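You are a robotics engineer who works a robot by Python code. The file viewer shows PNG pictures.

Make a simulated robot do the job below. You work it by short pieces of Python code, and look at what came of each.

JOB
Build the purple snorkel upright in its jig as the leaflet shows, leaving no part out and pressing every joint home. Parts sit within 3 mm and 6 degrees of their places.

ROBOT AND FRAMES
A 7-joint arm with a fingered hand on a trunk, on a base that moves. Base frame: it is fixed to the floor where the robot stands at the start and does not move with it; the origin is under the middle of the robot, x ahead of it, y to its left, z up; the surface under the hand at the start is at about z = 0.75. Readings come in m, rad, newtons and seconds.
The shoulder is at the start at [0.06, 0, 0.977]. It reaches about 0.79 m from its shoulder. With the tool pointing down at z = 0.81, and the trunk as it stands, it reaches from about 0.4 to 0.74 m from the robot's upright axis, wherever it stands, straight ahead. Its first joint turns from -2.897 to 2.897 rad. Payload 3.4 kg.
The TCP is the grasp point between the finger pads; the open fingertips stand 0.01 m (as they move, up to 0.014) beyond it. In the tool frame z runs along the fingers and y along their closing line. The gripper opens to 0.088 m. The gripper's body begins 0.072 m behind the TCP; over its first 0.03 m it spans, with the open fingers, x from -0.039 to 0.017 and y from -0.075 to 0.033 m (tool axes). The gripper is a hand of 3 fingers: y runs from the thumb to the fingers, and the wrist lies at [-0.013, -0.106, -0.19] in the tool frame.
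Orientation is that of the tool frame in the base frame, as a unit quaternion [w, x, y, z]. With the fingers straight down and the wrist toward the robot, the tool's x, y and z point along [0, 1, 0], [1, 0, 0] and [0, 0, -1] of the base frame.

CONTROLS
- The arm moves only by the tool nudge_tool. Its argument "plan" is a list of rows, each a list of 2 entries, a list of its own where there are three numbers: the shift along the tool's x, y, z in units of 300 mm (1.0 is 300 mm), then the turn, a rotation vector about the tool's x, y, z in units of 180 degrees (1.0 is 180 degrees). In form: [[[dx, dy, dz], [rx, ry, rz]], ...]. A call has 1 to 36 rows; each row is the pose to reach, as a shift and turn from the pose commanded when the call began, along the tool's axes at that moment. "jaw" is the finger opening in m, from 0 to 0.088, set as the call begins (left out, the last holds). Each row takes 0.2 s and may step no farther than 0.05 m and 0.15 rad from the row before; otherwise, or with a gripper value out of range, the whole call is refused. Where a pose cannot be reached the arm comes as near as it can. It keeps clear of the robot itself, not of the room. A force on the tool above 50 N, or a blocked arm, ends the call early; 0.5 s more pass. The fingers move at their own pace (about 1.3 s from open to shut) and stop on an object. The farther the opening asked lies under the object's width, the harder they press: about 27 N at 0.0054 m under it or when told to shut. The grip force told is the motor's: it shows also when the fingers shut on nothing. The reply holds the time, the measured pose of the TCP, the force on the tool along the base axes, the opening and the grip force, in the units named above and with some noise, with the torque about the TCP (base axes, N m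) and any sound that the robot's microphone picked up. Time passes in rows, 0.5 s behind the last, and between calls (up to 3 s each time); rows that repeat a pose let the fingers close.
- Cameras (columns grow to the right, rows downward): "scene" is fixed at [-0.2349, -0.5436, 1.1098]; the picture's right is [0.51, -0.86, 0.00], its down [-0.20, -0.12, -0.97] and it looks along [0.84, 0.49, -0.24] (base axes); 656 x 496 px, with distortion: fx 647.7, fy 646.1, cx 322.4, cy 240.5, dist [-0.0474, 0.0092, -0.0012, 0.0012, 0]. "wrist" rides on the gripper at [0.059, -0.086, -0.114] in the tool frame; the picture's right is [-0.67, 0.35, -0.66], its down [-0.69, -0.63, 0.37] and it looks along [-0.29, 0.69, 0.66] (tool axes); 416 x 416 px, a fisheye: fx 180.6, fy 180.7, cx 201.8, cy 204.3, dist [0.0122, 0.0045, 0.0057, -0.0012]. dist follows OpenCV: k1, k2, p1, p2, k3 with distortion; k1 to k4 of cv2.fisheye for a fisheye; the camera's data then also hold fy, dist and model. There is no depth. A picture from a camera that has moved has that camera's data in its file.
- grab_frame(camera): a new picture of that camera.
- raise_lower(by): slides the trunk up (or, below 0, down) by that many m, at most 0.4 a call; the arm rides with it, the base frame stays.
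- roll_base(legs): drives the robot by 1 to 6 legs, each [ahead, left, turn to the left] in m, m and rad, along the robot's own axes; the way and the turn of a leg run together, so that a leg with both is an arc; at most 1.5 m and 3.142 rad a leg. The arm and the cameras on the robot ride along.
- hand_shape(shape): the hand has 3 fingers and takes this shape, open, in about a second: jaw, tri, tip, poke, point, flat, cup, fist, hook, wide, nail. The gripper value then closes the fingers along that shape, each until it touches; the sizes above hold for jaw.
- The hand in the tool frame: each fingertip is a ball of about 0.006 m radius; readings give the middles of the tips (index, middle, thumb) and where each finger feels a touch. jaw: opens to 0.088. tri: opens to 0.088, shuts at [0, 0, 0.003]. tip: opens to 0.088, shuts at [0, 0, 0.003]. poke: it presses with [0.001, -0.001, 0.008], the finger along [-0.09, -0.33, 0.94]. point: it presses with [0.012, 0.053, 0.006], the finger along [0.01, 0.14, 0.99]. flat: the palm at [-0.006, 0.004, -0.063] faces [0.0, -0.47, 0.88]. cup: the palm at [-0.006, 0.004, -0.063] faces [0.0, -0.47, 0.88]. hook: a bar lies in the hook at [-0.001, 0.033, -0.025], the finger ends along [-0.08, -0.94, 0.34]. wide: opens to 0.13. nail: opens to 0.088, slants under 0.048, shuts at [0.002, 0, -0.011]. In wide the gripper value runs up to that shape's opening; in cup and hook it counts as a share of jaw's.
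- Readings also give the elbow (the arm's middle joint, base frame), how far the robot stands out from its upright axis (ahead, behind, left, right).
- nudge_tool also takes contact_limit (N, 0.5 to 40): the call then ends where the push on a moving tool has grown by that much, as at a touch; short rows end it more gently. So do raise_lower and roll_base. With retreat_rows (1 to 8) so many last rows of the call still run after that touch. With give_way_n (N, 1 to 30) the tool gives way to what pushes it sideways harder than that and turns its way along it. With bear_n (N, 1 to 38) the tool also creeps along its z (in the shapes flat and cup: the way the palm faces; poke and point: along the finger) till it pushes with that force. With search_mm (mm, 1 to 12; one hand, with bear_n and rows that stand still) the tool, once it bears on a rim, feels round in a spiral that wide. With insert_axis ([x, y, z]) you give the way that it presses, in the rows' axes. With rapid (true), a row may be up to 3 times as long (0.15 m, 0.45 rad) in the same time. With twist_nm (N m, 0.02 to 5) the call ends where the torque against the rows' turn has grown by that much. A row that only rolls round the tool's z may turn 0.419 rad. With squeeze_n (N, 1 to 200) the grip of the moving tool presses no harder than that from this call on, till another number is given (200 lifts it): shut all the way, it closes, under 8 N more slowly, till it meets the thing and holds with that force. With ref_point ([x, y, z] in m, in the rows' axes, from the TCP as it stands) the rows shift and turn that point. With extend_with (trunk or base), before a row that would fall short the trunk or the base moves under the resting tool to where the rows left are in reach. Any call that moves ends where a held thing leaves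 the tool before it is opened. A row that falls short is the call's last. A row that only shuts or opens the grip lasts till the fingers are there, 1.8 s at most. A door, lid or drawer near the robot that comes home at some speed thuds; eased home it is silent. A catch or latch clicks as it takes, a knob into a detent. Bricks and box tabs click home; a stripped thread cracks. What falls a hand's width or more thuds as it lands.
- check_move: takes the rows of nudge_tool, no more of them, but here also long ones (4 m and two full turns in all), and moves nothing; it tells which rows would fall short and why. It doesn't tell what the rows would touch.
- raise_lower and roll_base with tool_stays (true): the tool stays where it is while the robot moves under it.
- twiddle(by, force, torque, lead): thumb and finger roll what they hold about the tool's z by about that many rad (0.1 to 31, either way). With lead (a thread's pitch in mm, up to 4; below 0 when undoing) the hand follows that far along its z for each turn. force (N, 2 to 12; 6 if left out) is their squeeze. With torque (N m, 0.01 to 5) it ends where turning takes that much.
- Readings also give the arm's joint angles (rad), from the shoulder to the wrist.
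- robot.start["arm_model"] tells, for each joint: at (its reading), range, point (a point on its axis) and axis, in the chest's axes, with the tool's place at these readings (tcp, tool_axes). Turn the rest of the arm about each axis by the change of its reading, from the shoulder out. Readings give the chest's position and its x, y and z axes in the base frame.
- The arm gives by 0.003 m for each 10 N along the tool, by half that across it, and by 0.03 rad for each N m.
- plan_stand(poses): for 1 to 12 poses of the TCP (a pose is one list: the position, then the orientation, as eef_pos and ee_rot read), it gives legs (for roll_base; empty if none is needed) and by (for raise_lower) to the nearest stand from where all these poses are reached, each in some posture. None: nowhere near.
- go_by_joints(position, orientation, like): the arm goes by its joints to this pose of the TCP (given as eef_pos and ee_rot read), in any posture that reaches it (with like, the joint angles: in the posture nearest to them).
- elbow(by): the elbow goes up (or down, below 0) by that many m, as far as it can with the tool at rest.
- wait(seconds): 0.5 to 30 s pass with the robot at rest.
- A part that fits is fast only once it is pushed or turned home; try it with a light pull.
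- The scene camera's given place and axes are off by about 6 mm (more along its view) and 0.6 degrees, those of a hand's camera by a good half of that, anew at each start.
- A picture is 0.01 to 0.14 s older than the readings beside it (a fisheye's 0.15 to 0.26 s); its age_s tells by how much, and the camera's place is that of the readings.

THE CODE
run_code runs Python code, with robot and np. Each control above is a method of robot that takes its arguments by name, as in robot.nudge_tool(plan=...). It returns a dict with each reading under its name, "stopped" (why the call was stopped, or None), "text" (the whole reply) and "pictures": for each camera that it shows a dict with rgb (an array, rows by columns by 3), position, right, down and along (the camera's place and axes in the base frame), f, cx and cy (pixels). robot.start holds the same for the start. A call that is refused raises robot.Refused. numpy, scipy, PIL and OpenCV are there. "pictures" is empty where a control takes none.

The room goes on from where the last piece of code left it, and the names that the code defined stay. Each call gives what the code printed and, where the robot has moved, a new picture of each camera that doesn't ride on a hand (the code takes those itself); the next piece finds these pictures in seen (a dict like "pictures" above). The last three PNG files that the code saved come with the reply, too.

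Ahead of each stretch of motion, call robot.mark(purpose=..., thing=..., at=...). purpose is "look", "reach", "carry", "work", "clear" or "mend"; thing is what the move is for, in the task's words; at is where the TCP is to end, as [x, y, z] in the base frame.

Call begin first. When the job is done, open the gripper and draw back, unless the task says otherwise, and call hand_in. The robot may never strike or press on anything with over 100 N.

Request:
begin()

```text
The code runs in /workdir/runs/start0.
t: 0.0
eef_pos: [0.3124, -0.2762, 1.0821]
ee_rot: [0.0, 0.707, 0.708, 0.0]
ft_force: [0.4, 0.6, -0.4]
moment: [-0.01, 0.04, 0.01]
gripper_width: 0.0875
grasp_force: 0.1
shape: jaw
fingertips: [[0.0054, 0.0488, 0.0029], [-0.0087, 0.0497, 0.0036], [-0.0007, -0.0496, 0.0011]]
joint angles: [0.855, -0.08, -0.234, 1.655, 0.571, 1.283, -1.176]
elbow: [0.0614, -0.0136, 1.2419]
trunk travel left (down, up): [-0.45, 0.14]
robot x, y, heading: [-0.0003, 0.0029, 0.004]
stands out: [0.375, 0.245, 0.24, 0.336]
chest position: [-0.0007, 0.0001, 0.9766]
chest axes: [[1.0, 0.0, 0.0007], [0.0, 1.0, -0.0002], [-0.0007, 0.0002, 1.0]]
at 0 s; pictures: scene
```

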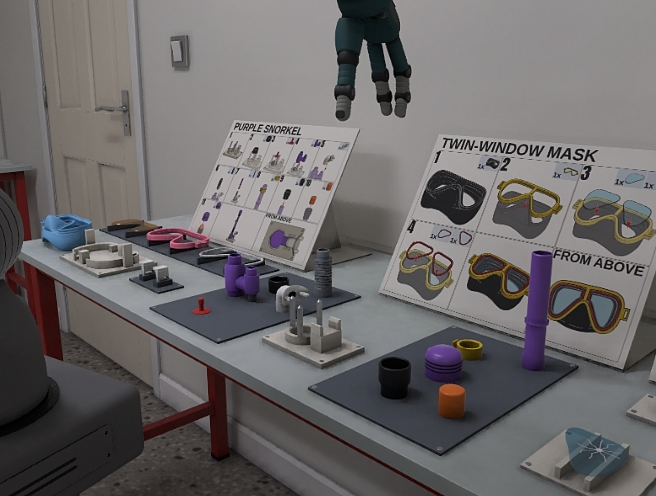

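```python
import cv2, numpy as np
from PIL import Image
print(robot.start.keys())
print(robot.start['arm_model'])
s = robot.grab_frame(camera='scene')
print(s.keys())
print(s['text'])
p = s['pictures']['scene']
print({k:v for k,v in p.items() if k!='rgb'})
w = robot.grab_frame(camera='wrist')
pw = w['pictures']['wrist']
print({k:v for k,v in pw.items() if k!='rgb'})
Image.fromarray(pw['rgb']).resize((1248,1248),Image.LANCZOS).save('w.png')
def crop(img, x0,y0,x1,y1,sc,name):
    Image.fromarray(np.asarray(img).astype(np.uint8)[y0:y1,x0:x1]).resize((int((x1-x0)*sc),int((y1-y0)*sc)),Image.BICUBIC).save(name)
crop(p['rgb'],180,110,370,280,6,'leaf.png')
crop(p['rgb'],140,230,600,460,3,'parts.png')
```

```text
dict_keys(['stopped', 'text', 't', 'eef_pos', 'ee_rot', 'ft_force', 'moment', 'gripper_width', 'grasp_force', 'shape', 'fingertips', 'joint angles', 'elbow', 'trunk travel left (down, up)', 'robot x, y, heading', 'stands out', 'chest position', 'chest axes', 'pictures', 'arm_model'])
{'at': [0.85504, -0.08063, -0.23335, 1.65405, 0.5702, 1.28334, -1.1767], 'range': [[-2.86234, 2.86234], [-1.46608, 2.05949], [-2.56563, 2.56563], [0.03491, 2.56563], [-2.86234, 2.86234], [-2.00713, 2.00713], [-3.00197, 3.00197]], 'point': [[0.0606, -0.0001, -0.1532], [0.0607, -0.0002, 0.0003], [0.0566, 0.0046, 0.0782], [0.0629, -0.0146, 0.2625], [0.1086, -0.1031, 0.2962], [0.2068, -0.2902, 0.2951], [0.2488, -0.2902, 0.2392]], 'axis': [[-0.0007, 0.0002, -1.0], [0.7546, 0.6562, -0.0004], [-0.0521, 0.0606, 0.9968], [0.8854, 0.4644, 0.0181], [0.4646, -0.8855, -0.0054], [0.7381, 0.3839, 0.5549], [0.601, 0.0, -0.7993]], 'slides': [False, False, False, False, False, False, False], 'tcp': [0.3125, -0.2775, 0.1052], 'tool_axes': [[0.0001, 1.0, 0.0], [1.0, -0.0001, -0.0011], [-0.0011, 0.0, -1.0]]}
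dict_keys(['stopped', 'text', 'taken', 'pictures'])
taken
{'position': array([-0.2349, -0.5436,  1.1098]), 'right': array([ 0.5059, -0.8626,  0.    ]), 'down': array([-0.2043, -0.1198, -0.9716]), 'along': array([ 0.8381,  0.4915, -0.2368]), 'f': 647.7, 'cx': 322.4, 'cy': 240.5, 'fy': 646.1, 'dist': array([-0.0474,  0.0092, -0.0012,  0.0012,  0.    ]), 'model': 'radial', 'age_s': 0.119}
{'position': array([ 0.2243, -0.2163,  1.1943]), 'right': array([ 0.3479, -0.6691,  0.6567]), 'down': array([-0.6293, -0.6859, -0.3655]), 'along': array([ 0.6949, -0.2861, -0.6597]), 'f': 180.6, 'cx': 201.8, 'cy': 204.3, 'fy': 180.7, 'dist': array([ 0.0122,  0.0045,  0.0057, -0.0012]), 'model': 'fisheye', 'age_s': 0.204}
at 0 s; pictures: w.png, leaf.png, parts.png
```

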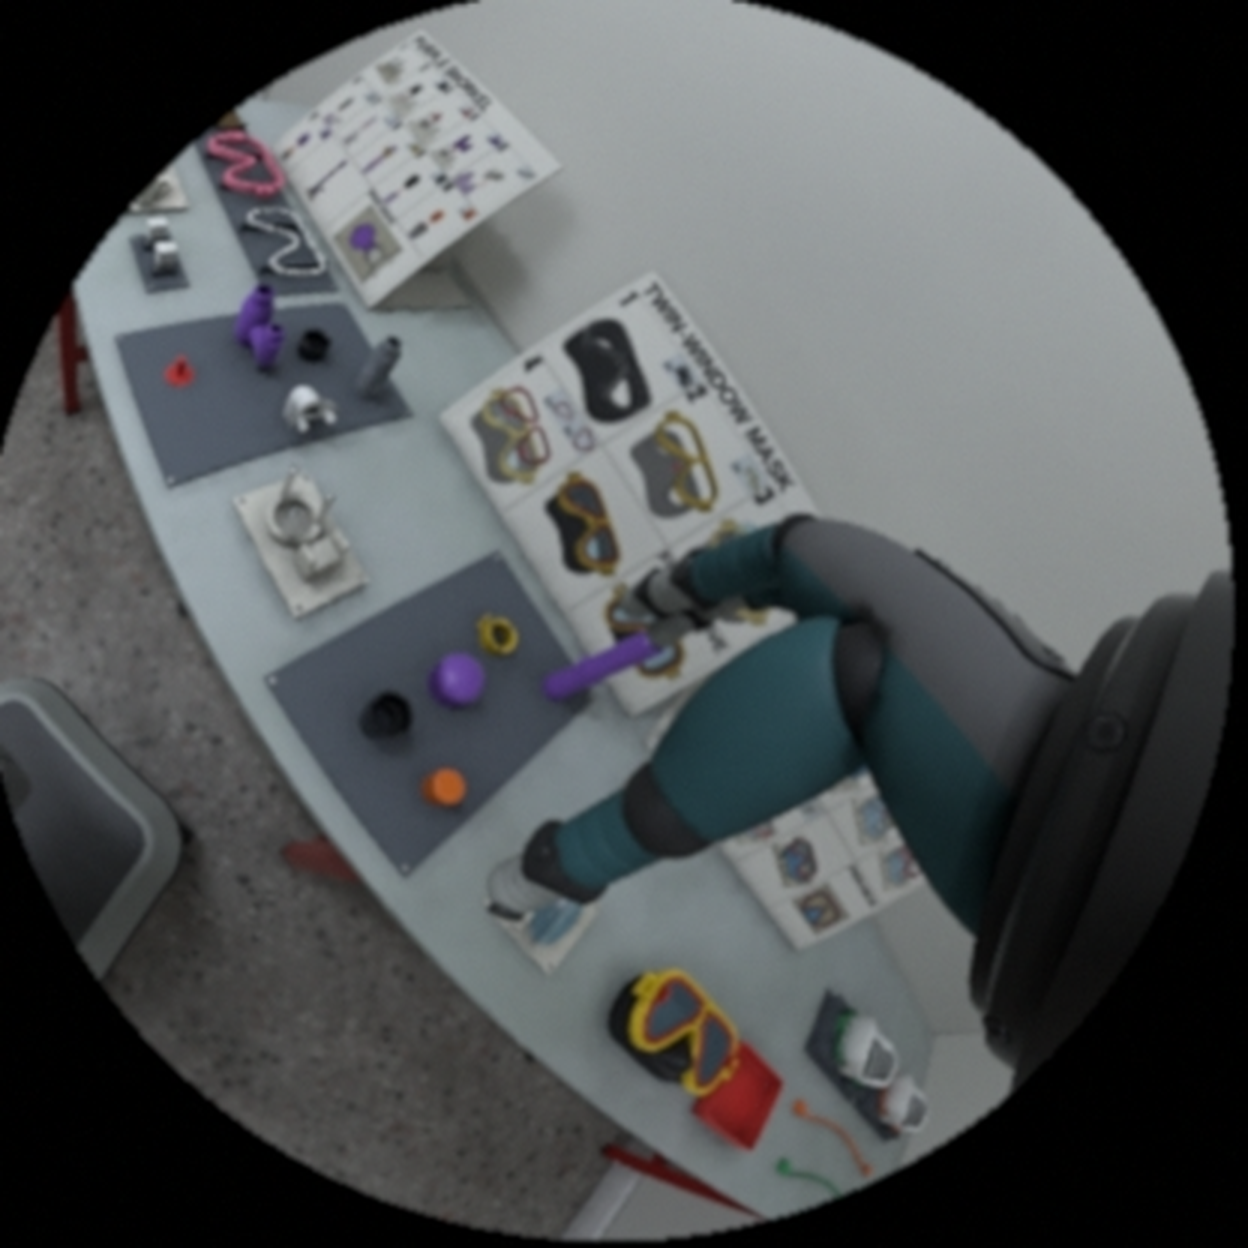

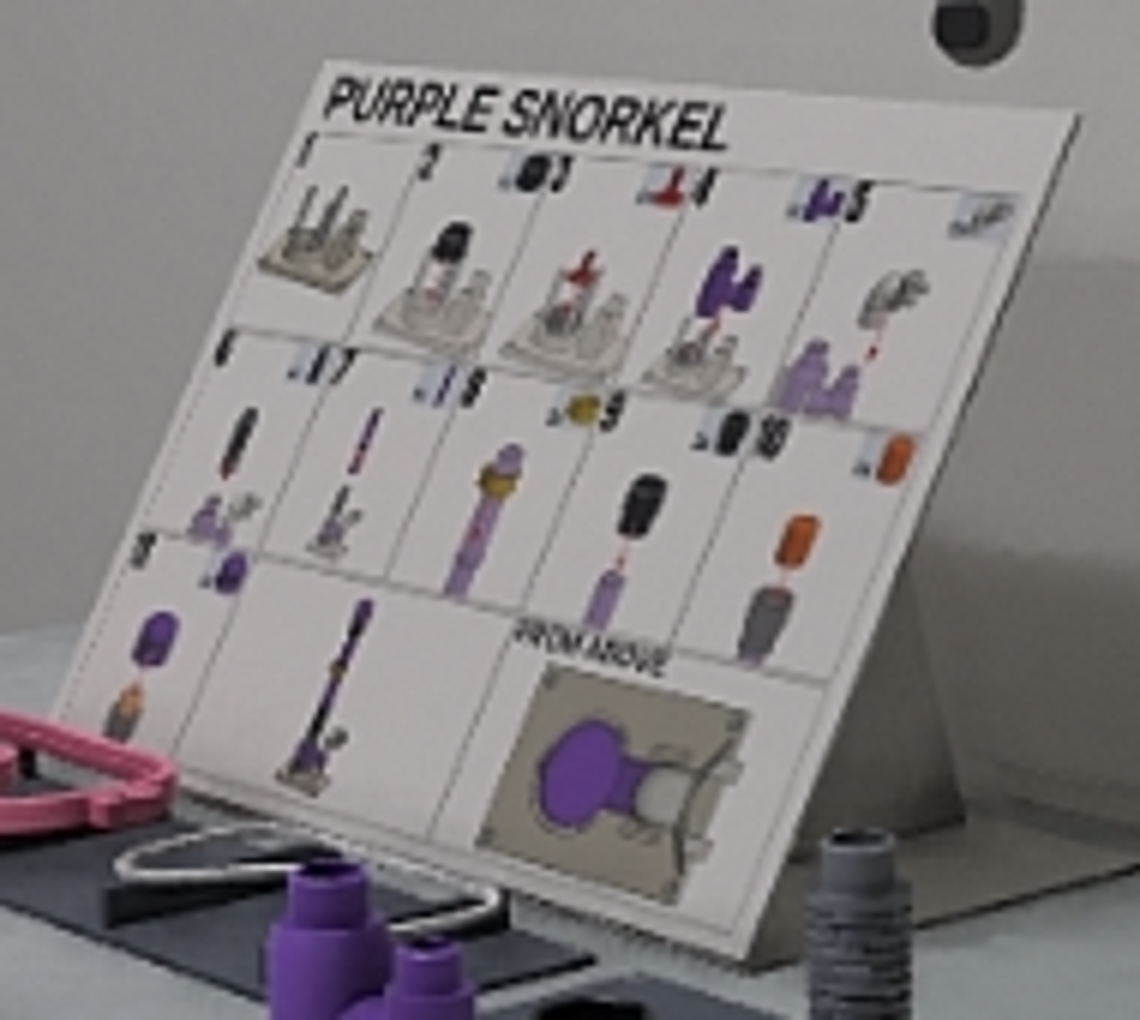

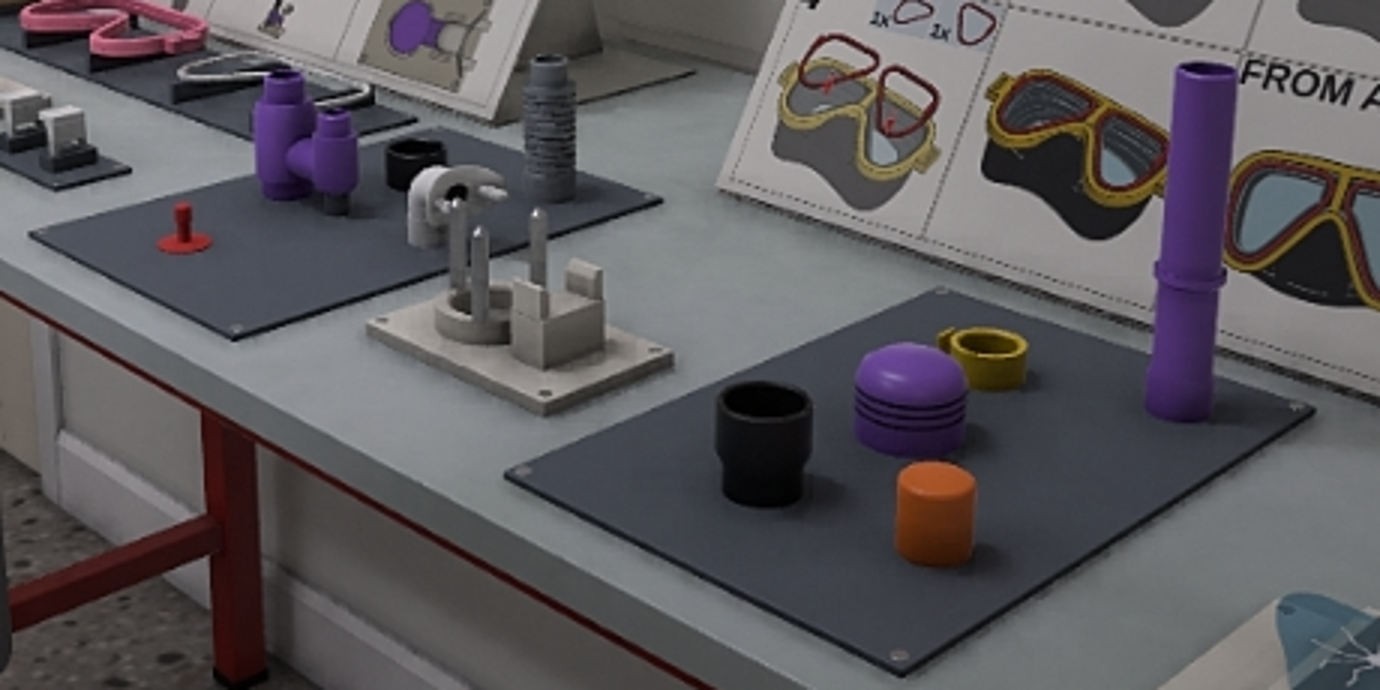

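```python
def avg(cam,n=12):
    ims=[];P=[]
    for i in range(n):
        p=robot.grab_frame(camera=cam)['pictures'][cam]
        ims.append(p['rgb'].astype(np.float32));P.append(p)
    q=dict(P[-1]); q['rgb']=np.mean(ims,0); 
    for k in ['position','right','down','along']:
        q[k]=np.mean([x[k] for x in P],0)
    q['std']=np.std(ims,0).mean()
    return q
import time
t0=time.time()
S0=avg('scene',24); W0=avg('wrist',24)
print(time.time()-t0,S0['std'],W0['std'])
def crop(img, x0,y0,x1,y1,sc,name,gamma=1.0,grid=0,gain=1.0):
    a=np.asarray(img,dtype=np.float32)[y0:y1,x0:x1]
    a=cv2.resize(a,None,fx=sc,fy=sc,interpolation=cv2.INTER_CUBIC)
    a=(np.clip(a*gain/255,0,1)**gamma*255).astype(np.uint8)
    a=np.ascontiguousarray(a)
    if grid:
        for x in range((x0//grid+1)*grid,x1,grid):
            X=int((x-x0+0.5)*sc); cv2.line(a,(X,0),(X,10),(255,255,0),1); cv2.putText(a,str(x),(X-12,22),0,0.4,(255,255,0),1)
        for y in range((y0//grid+1)*grid,y1,grid):
            Y=int((y-y0+0.5)*sc); cv2.line(a,(0,Y),(10,Y),(255,255,0),1); cv2.putText(a,str(y),(12,Y+4),0,0.4,(255,255,0),1)
    if name: Image.fromarray(a).save(name)
    return a
src=np.float32([[233.7,119.6],[359.3,128],[304.2,269.8],[183,229]])
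dst=np.float32([[20,20],[1420,20],[1420,1220],[20,1220]])
H=cv2.getPerspectiveTransform(src,dst)
L=cv2.warpPerspective(S0['rgb'],H,(1440,1240),flags=cv2.INTER_LANCZOS4)
Image.fromarray(np.clip(L*1.4,0,255).astype(np.uint8)).save('leaf.png')
crop(S0['rgb'],180,240,370,375,7,'a.png',0.7,10)
crop(S0['rgb'],360,240,570,430,6,'b.png',0.7,10)
```

```text
30.4815456867218 0.74123913 4.087041
at 0 s; pictures: leaf.png, a.png, b.png
```

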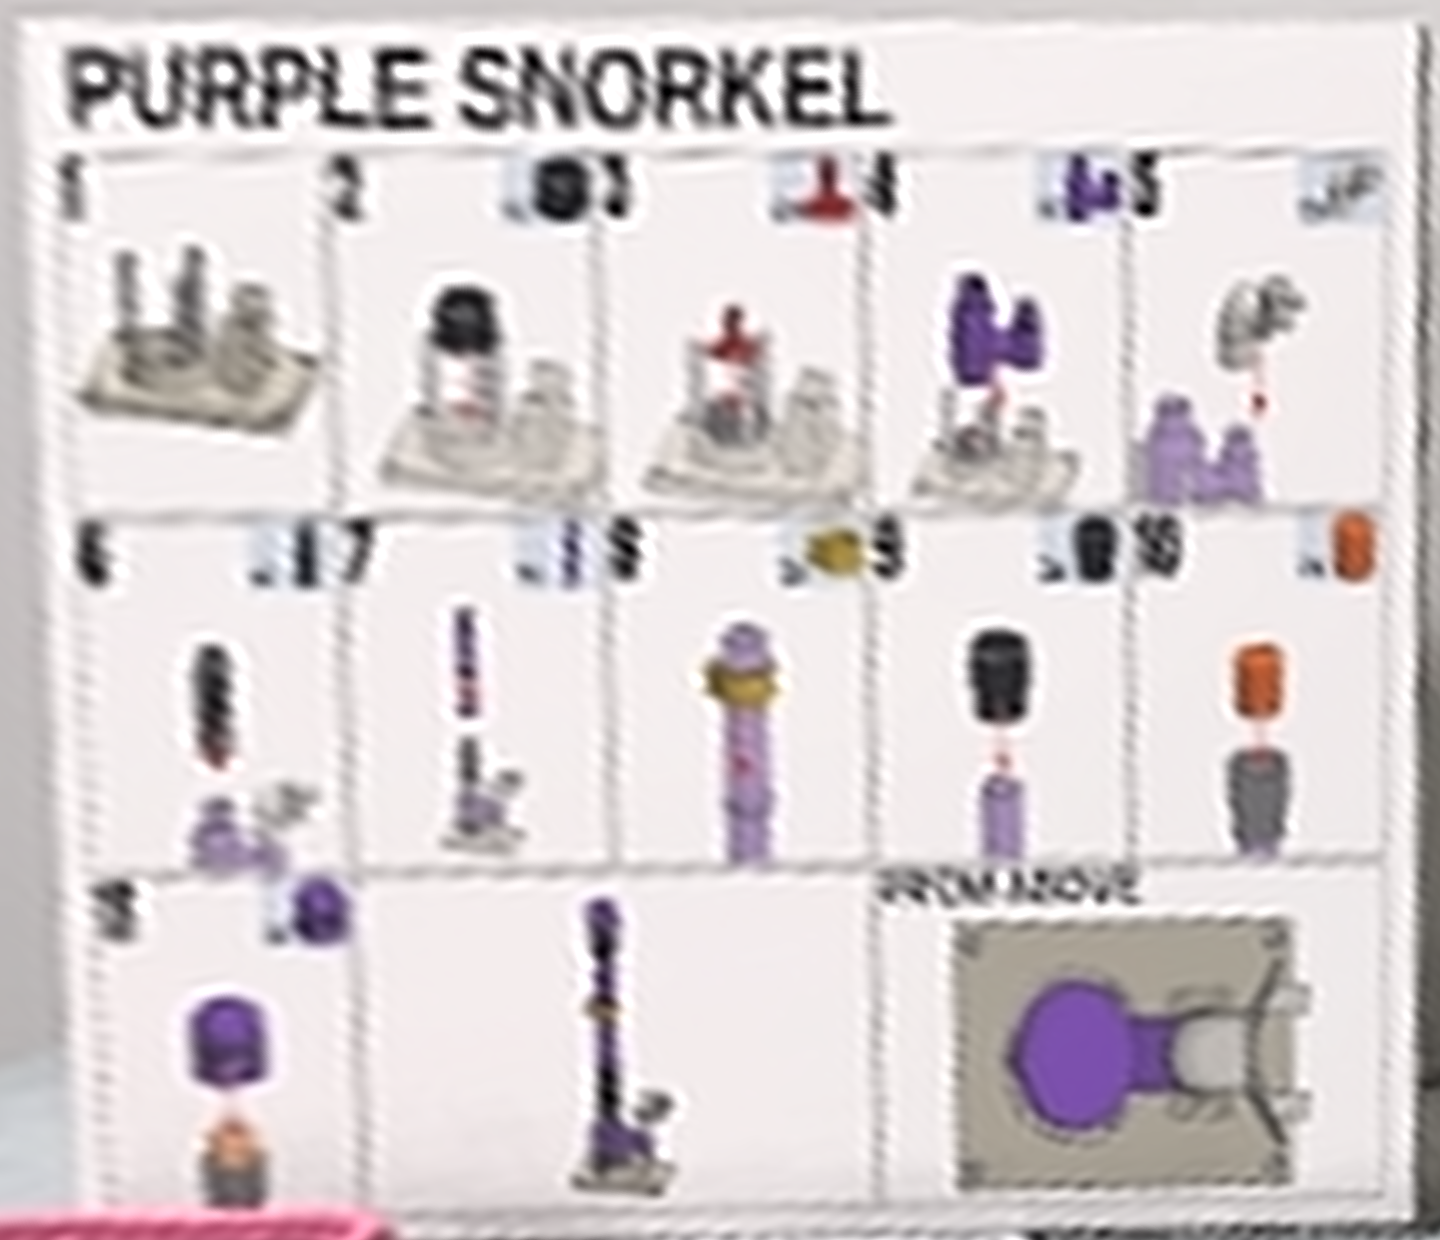

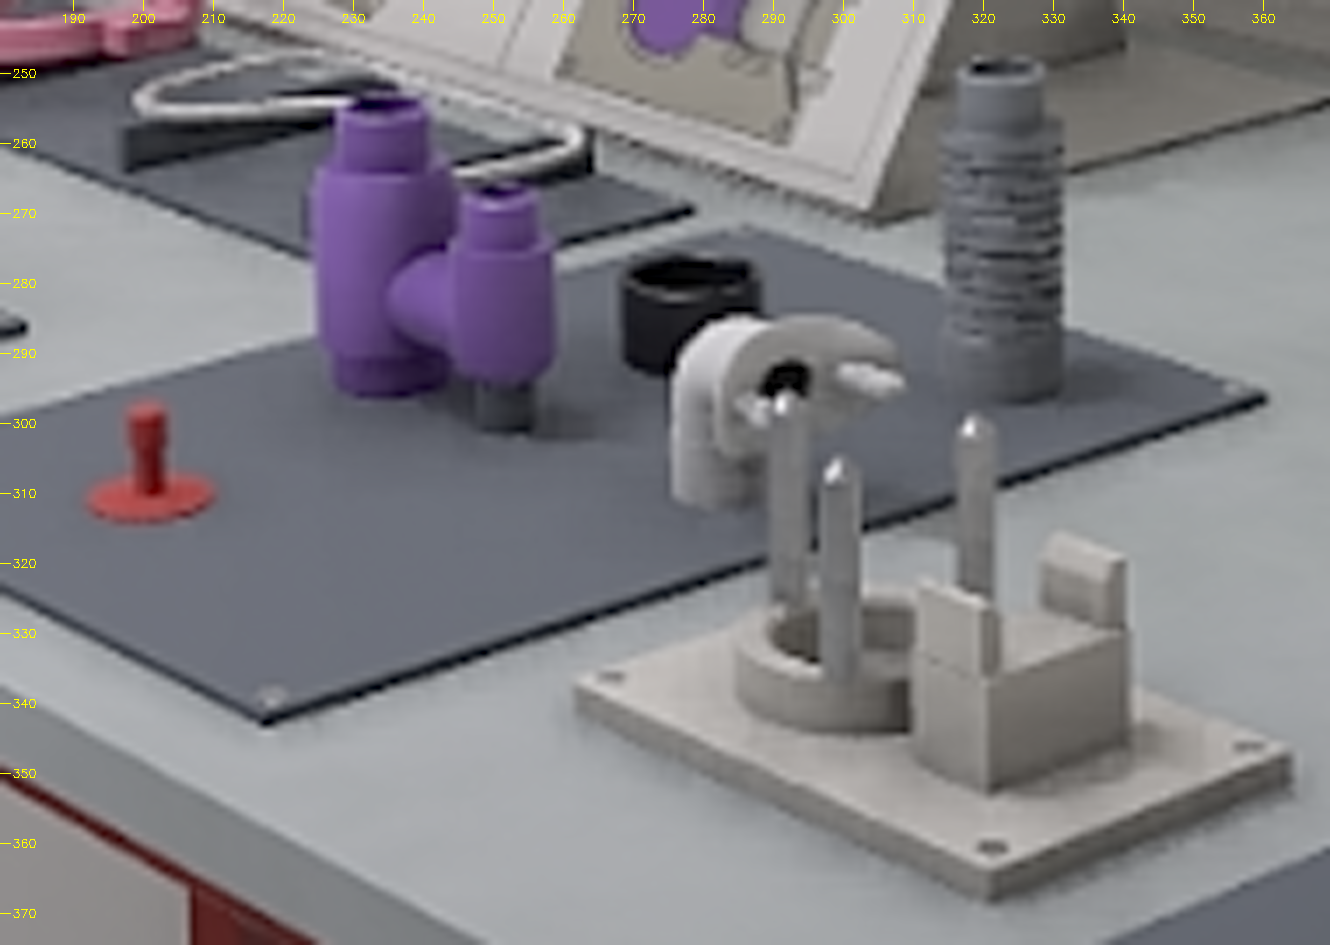

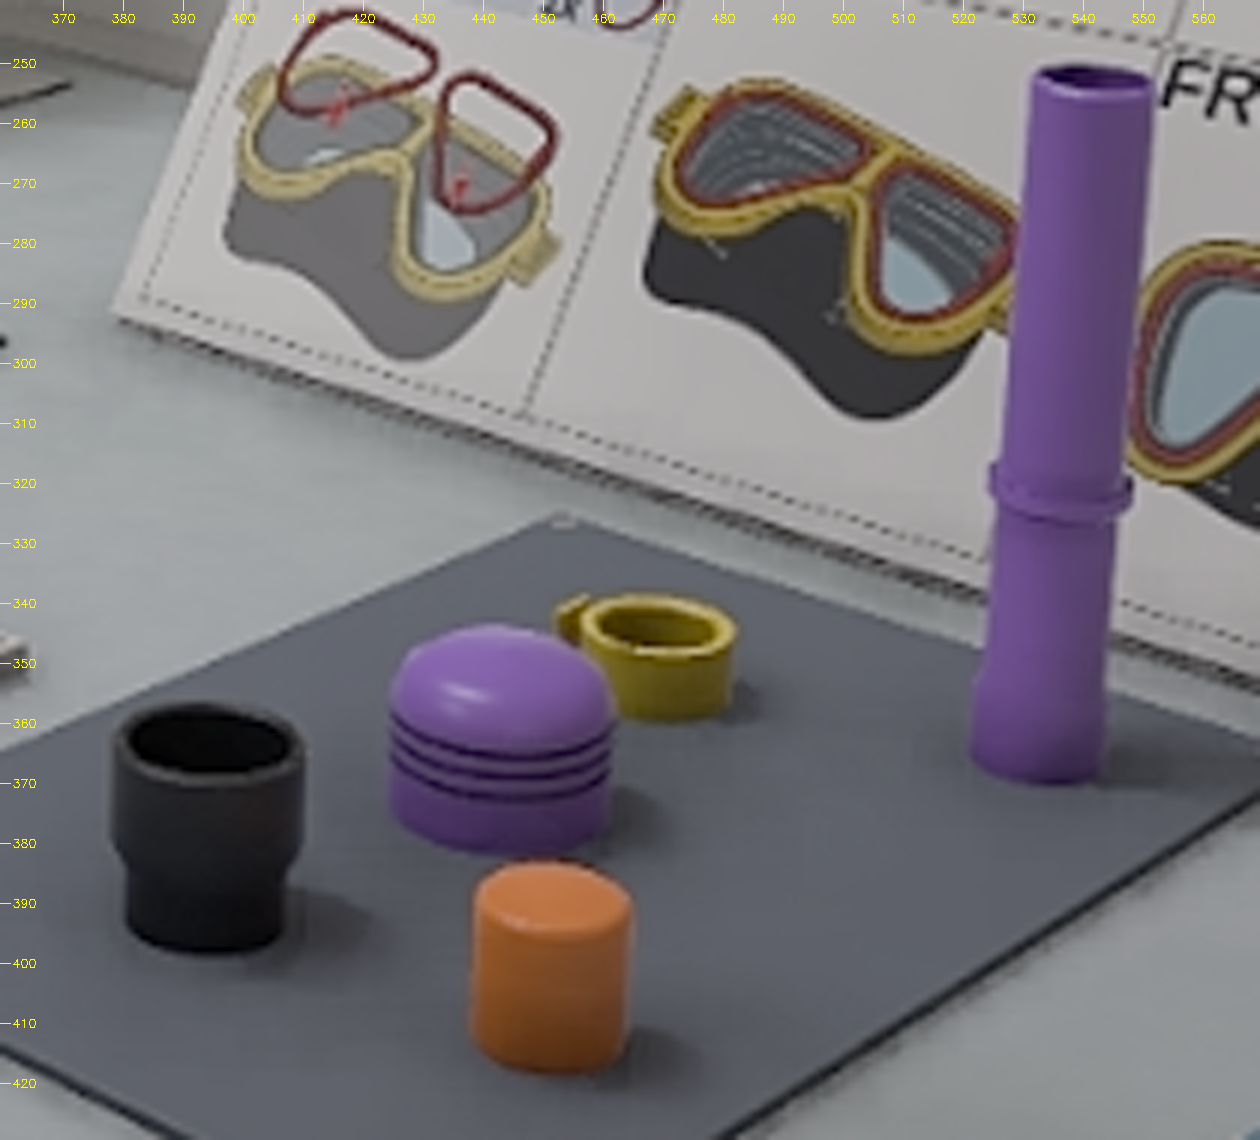

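```python
from scipy.spatial.transform import Rotation as Rot
from scipy.optimize import least_squares
np.set_printoptions(precision=4,suppress=True,linewidth=160)
def camR(c): return np.array([c['right'],c['down'],c['along']])
def proj(c,P):
    P=np.atleast_2d(np.asarray(P,float)); X=(P-c['position'])@camR(c).T
    if c['model']=='fisheye':
        r=np.hypot(X[:,0],X[:,1]); th=np.arctan2(r,X[:,2]); k=c['dist']
        td=th*(1+k[0]*th**2+k[1]*th**4+k[2]*th**6+k[3]*th**8)
        s=td/np.maximum(r,1e-12); x=X[:,0]*s; y=X[:,1]*s
    else:
        a=X[:,0]/X[:,2]; b=X[:,1]/X[:,2]; k1,k2,p1,p2,k3=c['dist']; r2=a*a+b*b
        d=1+k1*r2+k2*r2*r2+k3*r2**3
        x=a*d+2*p1*a*b+p2*(r2+2*a*a); y=b*d+p1*(r2+2*b*b)+2*p2*a*b
    return np.stack([c['f']*x+c['cx'],c['fy']*y+c['cy']],1)
def ray(c,uv):
    uv=np.atleast_2d(np.asarray(uv,float))
    x=(uv[:,0]-c['cx'])/c['f']; y=(uv[:,1]-c['cy'])/c['fy']
    if c['model']=='fisheye':
        td=np.hypot(x,y); th=td.copy(); k=c['dist']
        for i in range(20): th=td/(1+k[0]*th**2+k[1]*th**4+k[2]*th**6+k[3]*th**8)
        s=np.sin(th)/np.maximum(td,1e-12); X=np.stack([x*s,y*s,np.cos(th)],1)
    else:
        k1,k2,p1,p2,k3=c['dist']; a=x.copy(); b=y.copy()
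        for i in range(20):
            r2=a*a+b*b; d=1+k1*r2+k2*r2*r2+k3*r2**3
            a,b=(x-2*p1*a*b-p2*(r2+2*a*a))/d,(y-p1*(r2+2*b*b)-2*p2*a*b)/d
        X=np.stack([a,b,np.ones_like(a)],1); X/=np.linalg.norm(X,axis=1)[:,None]
    return X@camR(c)
def onz(c,uv,z):
    d=ray(c,uv); t=(z-c['position'][2])/d[:,2]; return c['position']+d*t[:,None]
def tri(obs):
    A=np.zeros((3,3));b=np.zeros(3)
    for c,uv in obs:
        d=ray(c,uv)[0]; M=np.eye(3)-np.outer(d,d); A+=M; b+=M@c['position']
    P=np.linalg.solve(A,b)
    return P,[ (proj(c,P)[0]-uv).round(1) for c,uv in obs]
for n,uv in dict(cap=(278.3,291),valve=(201,310.5),body=(234.5,293),branch=(251.5,299.5),mouth=(282.5,309.5),flex=(323,294.5),tube=(532.5,365.5),clip=(469.5,354.5),cage=(393.5,393),floa=(451,412),top=(442.5,373.5)).items():
    print(n,onz(S0,uv,0.752))
for n,uv in dict(a=(261.5,337),b=(321,363.5),c=(364.5,347.5),ring=(301,329.5)).items():
    print(n,onz(S0,uv,0.76))
crop(W0['rgb'],30,80,150,215,9,'a.png',0.8,10)
crop(W0['rgb'],80,175,230,300,8,'b.png',0.8,10)
```

```text
cap [[0.666  0.0751 0.752 ]]
valve [[0.5182 0.1258 0.752 ]]
body [[0.6176 0.1349 0.752 ]]
branch [[0.6044 0.0883 0.752 ]]
mouth [[0.5896 0.015  0.752 ]]
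flex [[ 0.6892 -0.0028  0.752 ]]
tube [[ 0.574  -0.3868  0.752 ]]
clip [[ 0.5675 -0.3041  0.752 ]]
cage [[ 0.4128 -0.2615  0.752 ]]
floa [[ 0.4029 -0.3363  0.752 ]]
top [[ 0.4927 -0.2932  0.752 ]]
a [[ 0.4604 -0.0358  0.76  ]]
b [[ 0.4262 -0.1538  0.76  ]]
c [[ 0.5008 -0.1785  0.76  ]]
ring [[ 0.5133 -0.0686  0.76  ]]
at 0 s; pictures: a.png, b.png
```

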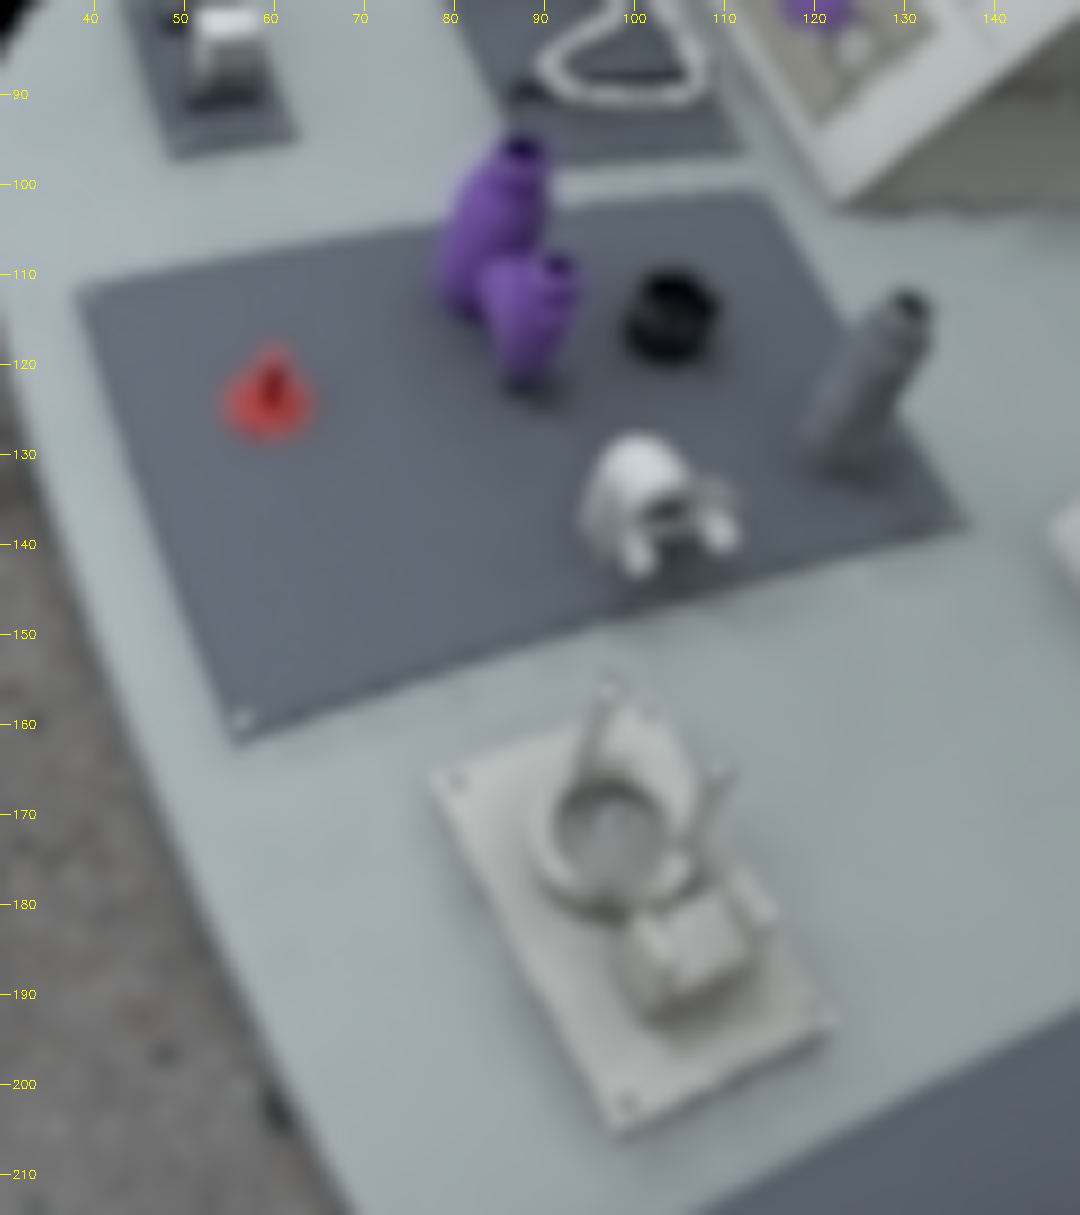

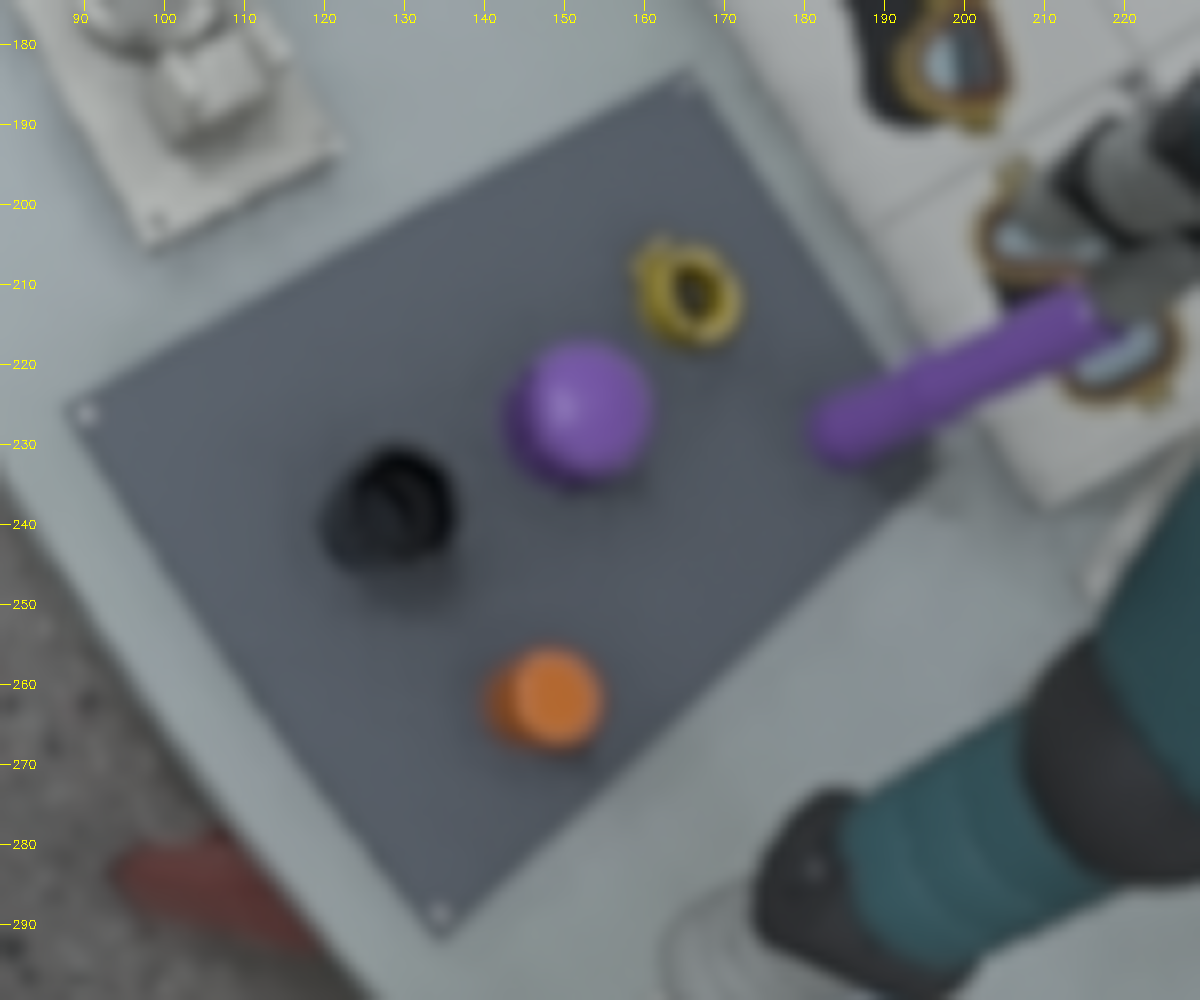

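```python
def q2R(q): return Rot.from_quat([q[1],q[2],q[3],q[0]]).as_matrix()
def R2q(R):
    q=Rot.from_matrix(R).as_quat(); return np.array([q[3],q[0],q[1],q[2]])
st=robot.start
print(st['eef_pos'],st['ee_rot'],st['fingertips'])
R0=q2R(st['ee_rot']); p0=np.array(st['eef_pos'])
tips=np.array(st['fingertips'])@R0.T+p0
def show(c,box,sc,name,pts=None,lines=None,gamma=0.8,grid=10,gain=1.0,cam=None):
    x0,y0,x1,y1=[int(v) for v in box]
    x0=max(x0,0);y0=max(y0,0)
    a=crop(c['rgb'],x0,y0,x1,y1,sc,None,gamma,grid,gain)
    cc=cam if cam is not None else c
    f=lambda uv:((np.asarray(uv)-[x0,y0]+0.5)*sc-0.5)
    if lines is not None:
        for L in lines:
            col=(0,255,0)
            if isinstance(L,tuple): L,col=L
            uv=f(proj(cc,L)); cv2.polylines(a,[np.round(uv*8).astype(np.int32)],False,col,1,cv2.LINE_AA,3)
    if pts is not None:
        for uv in f(proj(cc,pts)): cv2.drawMarker(a,tuple(int(round(v)) for v in uv),(255,0,0),cv2.MARKER_CROSS,9,1)
    if name: Image.fromarray(a).save(name)
    return a
def sph(c,P,r):
    d=P-c['position']; d/=np.linalg.norm(d); u=np.cross(d,[0.1,0.2,1]);u/=np.linalg.norm(u);v=np.cross(d,u)
    t=np.linspace(0,2*np.pi,40); return P+r*(np.outer(np.cos(t),u)+np.outer(np.sin(t),v))
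show(S0,(320,0,430,130),9,'a.png',tips,[sph(S0,t,0.006) for t in tips],0.6)
show(W0,(140,150,330,330),6,'b.png',tips,[sph(W0,t,0.006) for t in tips],0.7)
show(S0,(255,285,370,372),12,'c.png',gamma=1.0,gain=1.25,grid=5)
print(camR(W0)@R0, R0.T@(W0['position']-p0))
```

```text
[0.3124, -0.2762, 1.0821] [0.0, 0.707, 0.708, 0.0] [[0.0054, 0.0488, 0.0029], [-0.0087, 0.0497, 0.0036], [-0.0007, -0.0496, 0.0011]]
[[-0.6696  0.347  -0.6567]
 [-0.685  -0.6303  0.3655]
 [-0.2871  0.6945  0.6597]] [ 0.06   -0.088  -0.1122]
at 0 s; pictures: a.png, b.png, c.png
```

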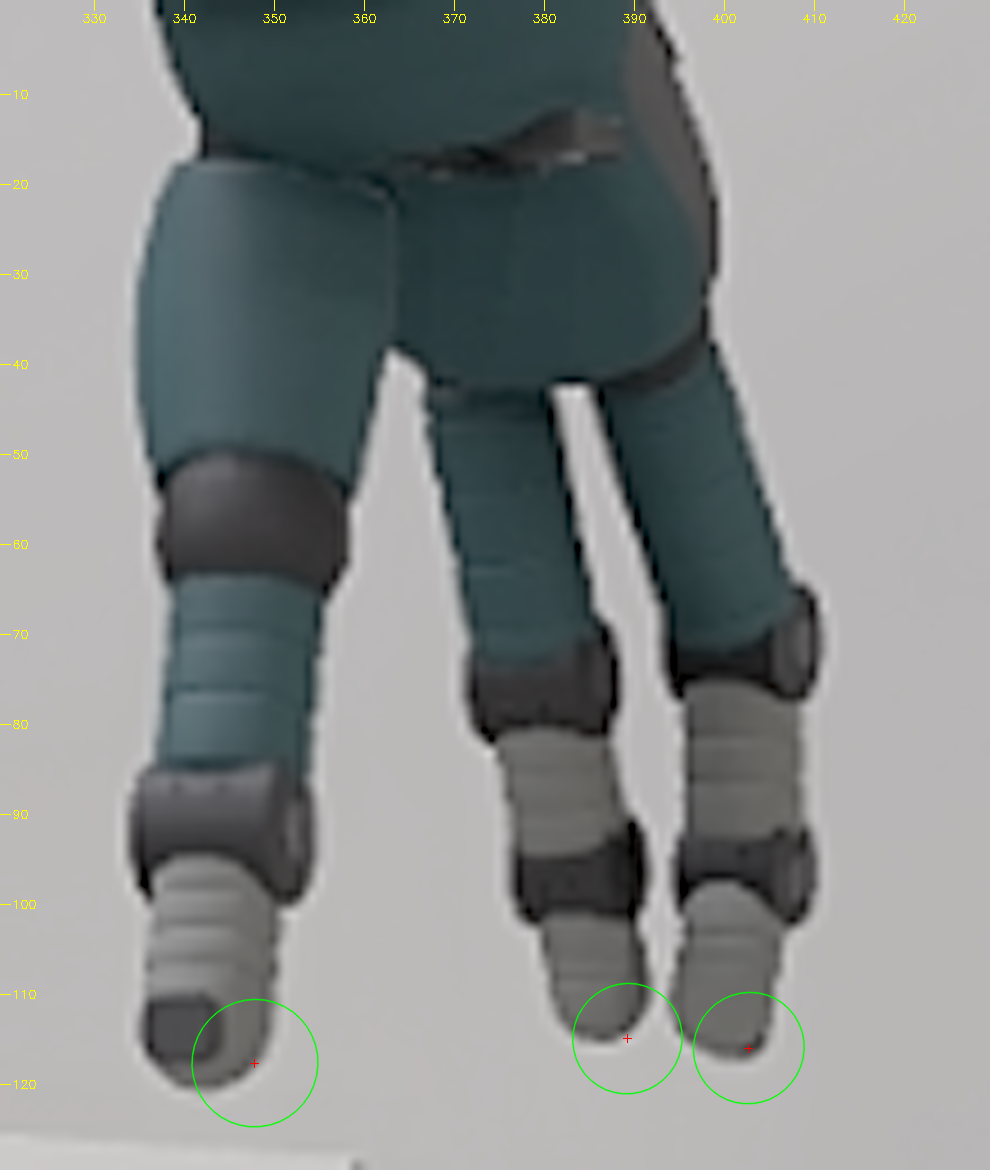

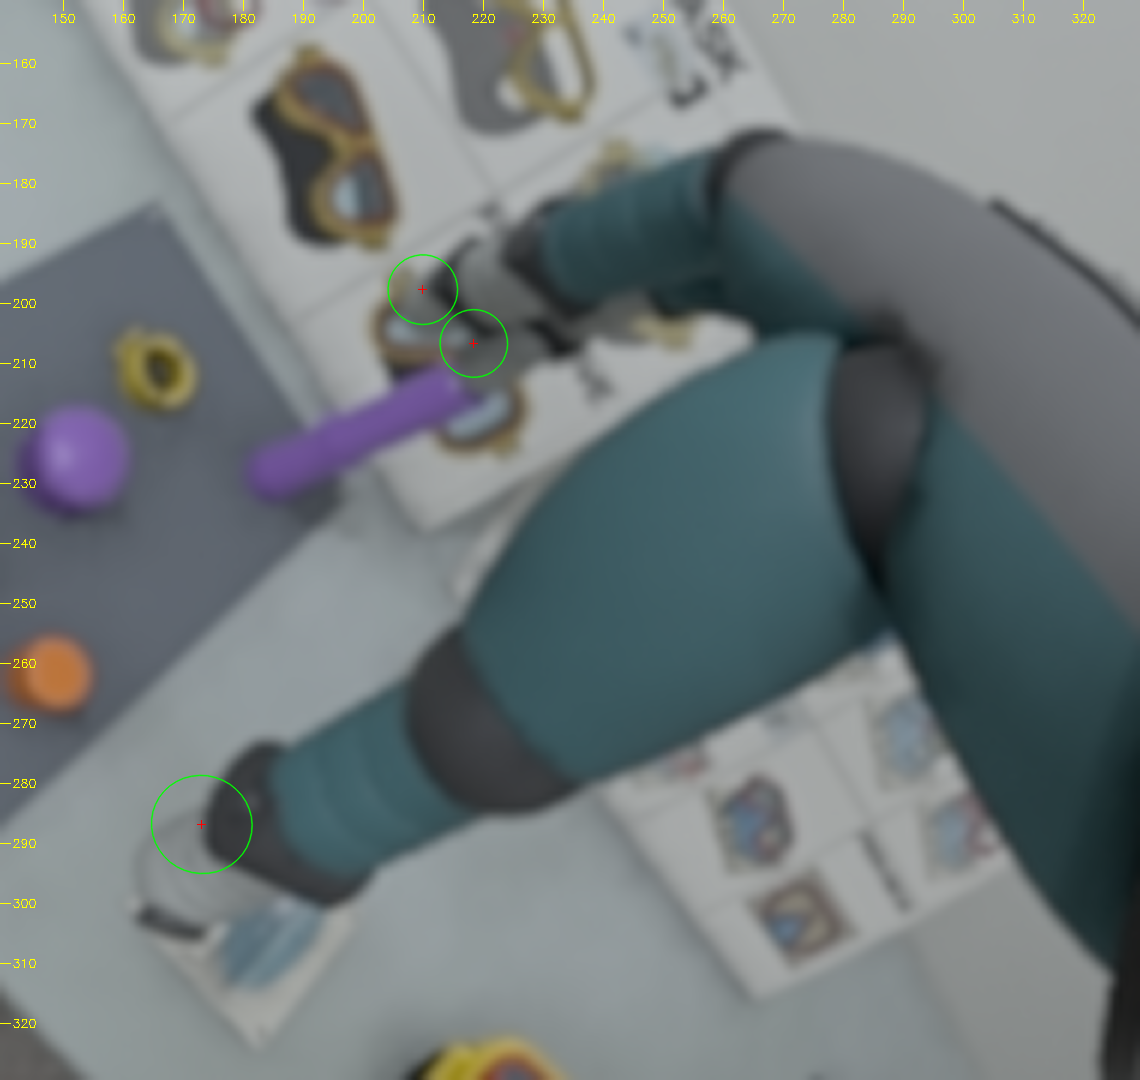

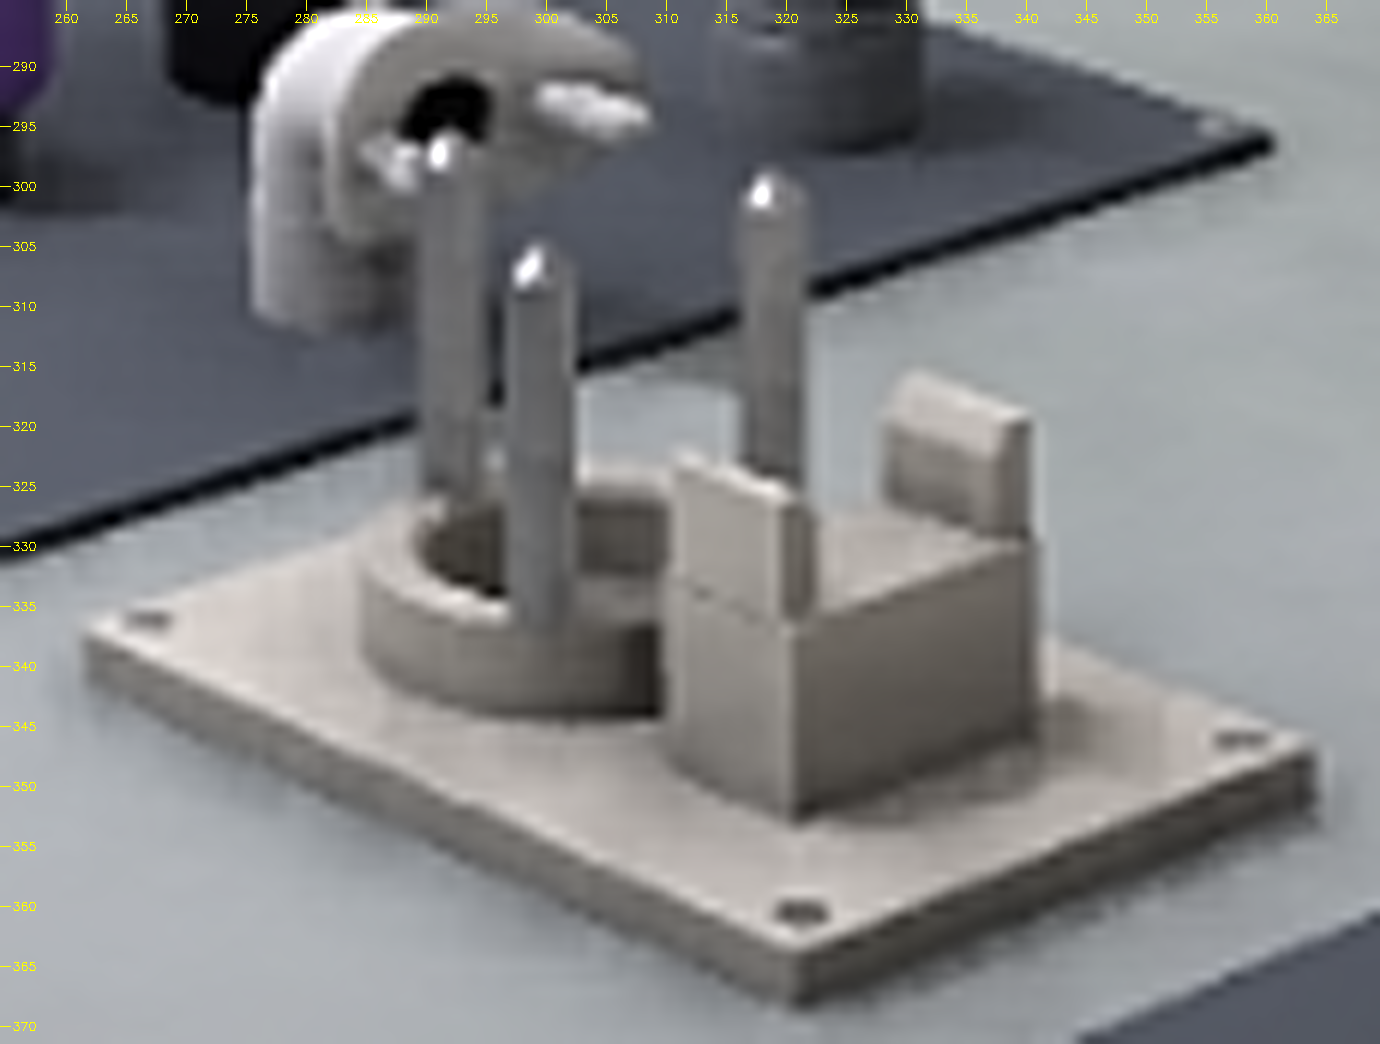

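```python
for i in range(6):
    p=robot.grab_frame(camera='wrist')['pictures']['wrist']
    print(p['position'],p['along'],p['right'])
print(W0['position'])
show(S0,(0,150,330,400),4,'a.png',gamma=0.7,grid=20)
show(S0,(300,300,656,496),4,'b.png',gamma=0.7,grid=20)
show(W0,(0,0,300,416),3.5,'c.png',gamma=0.7,grid=20)
```

```text
[ 0.2243 -0.2163  1.1943] [ 0.6949 -0.2861 -0.6597] [ 0.3479 -0.6691  0.6567]
[ 0.2243 -0.2163  1.1943] [ 0.6949 -0.2861 -0.6597] [ 0.3479 -0.6691  0.6567]
[ 0.2243 -0.2163  1.1943] [ 0.6949 -0.2861 -0.6597] [ 0.3479 -0.6691  0.6567]
[ 0.2243 -0.2163  1.1943] [ 0.6949 -0.2861 -0.6597] [ 0.3479 -0.6691  0.6567]
[ 0.2243 -0.2163  1.1943] [ 0.6949 -0.2861 -0.6597] [ 0.3479 -0.6691  0.6567]
[ 0.2243 -0.2163  1.1943] [ 0.6949 -0.2861 -0.6597] [ 0.3479 -0.6691  0.6567]
[ 0.2243 -0.2163  1.1943]
at 0 s; pictures: a.png, b.png, c.png
```

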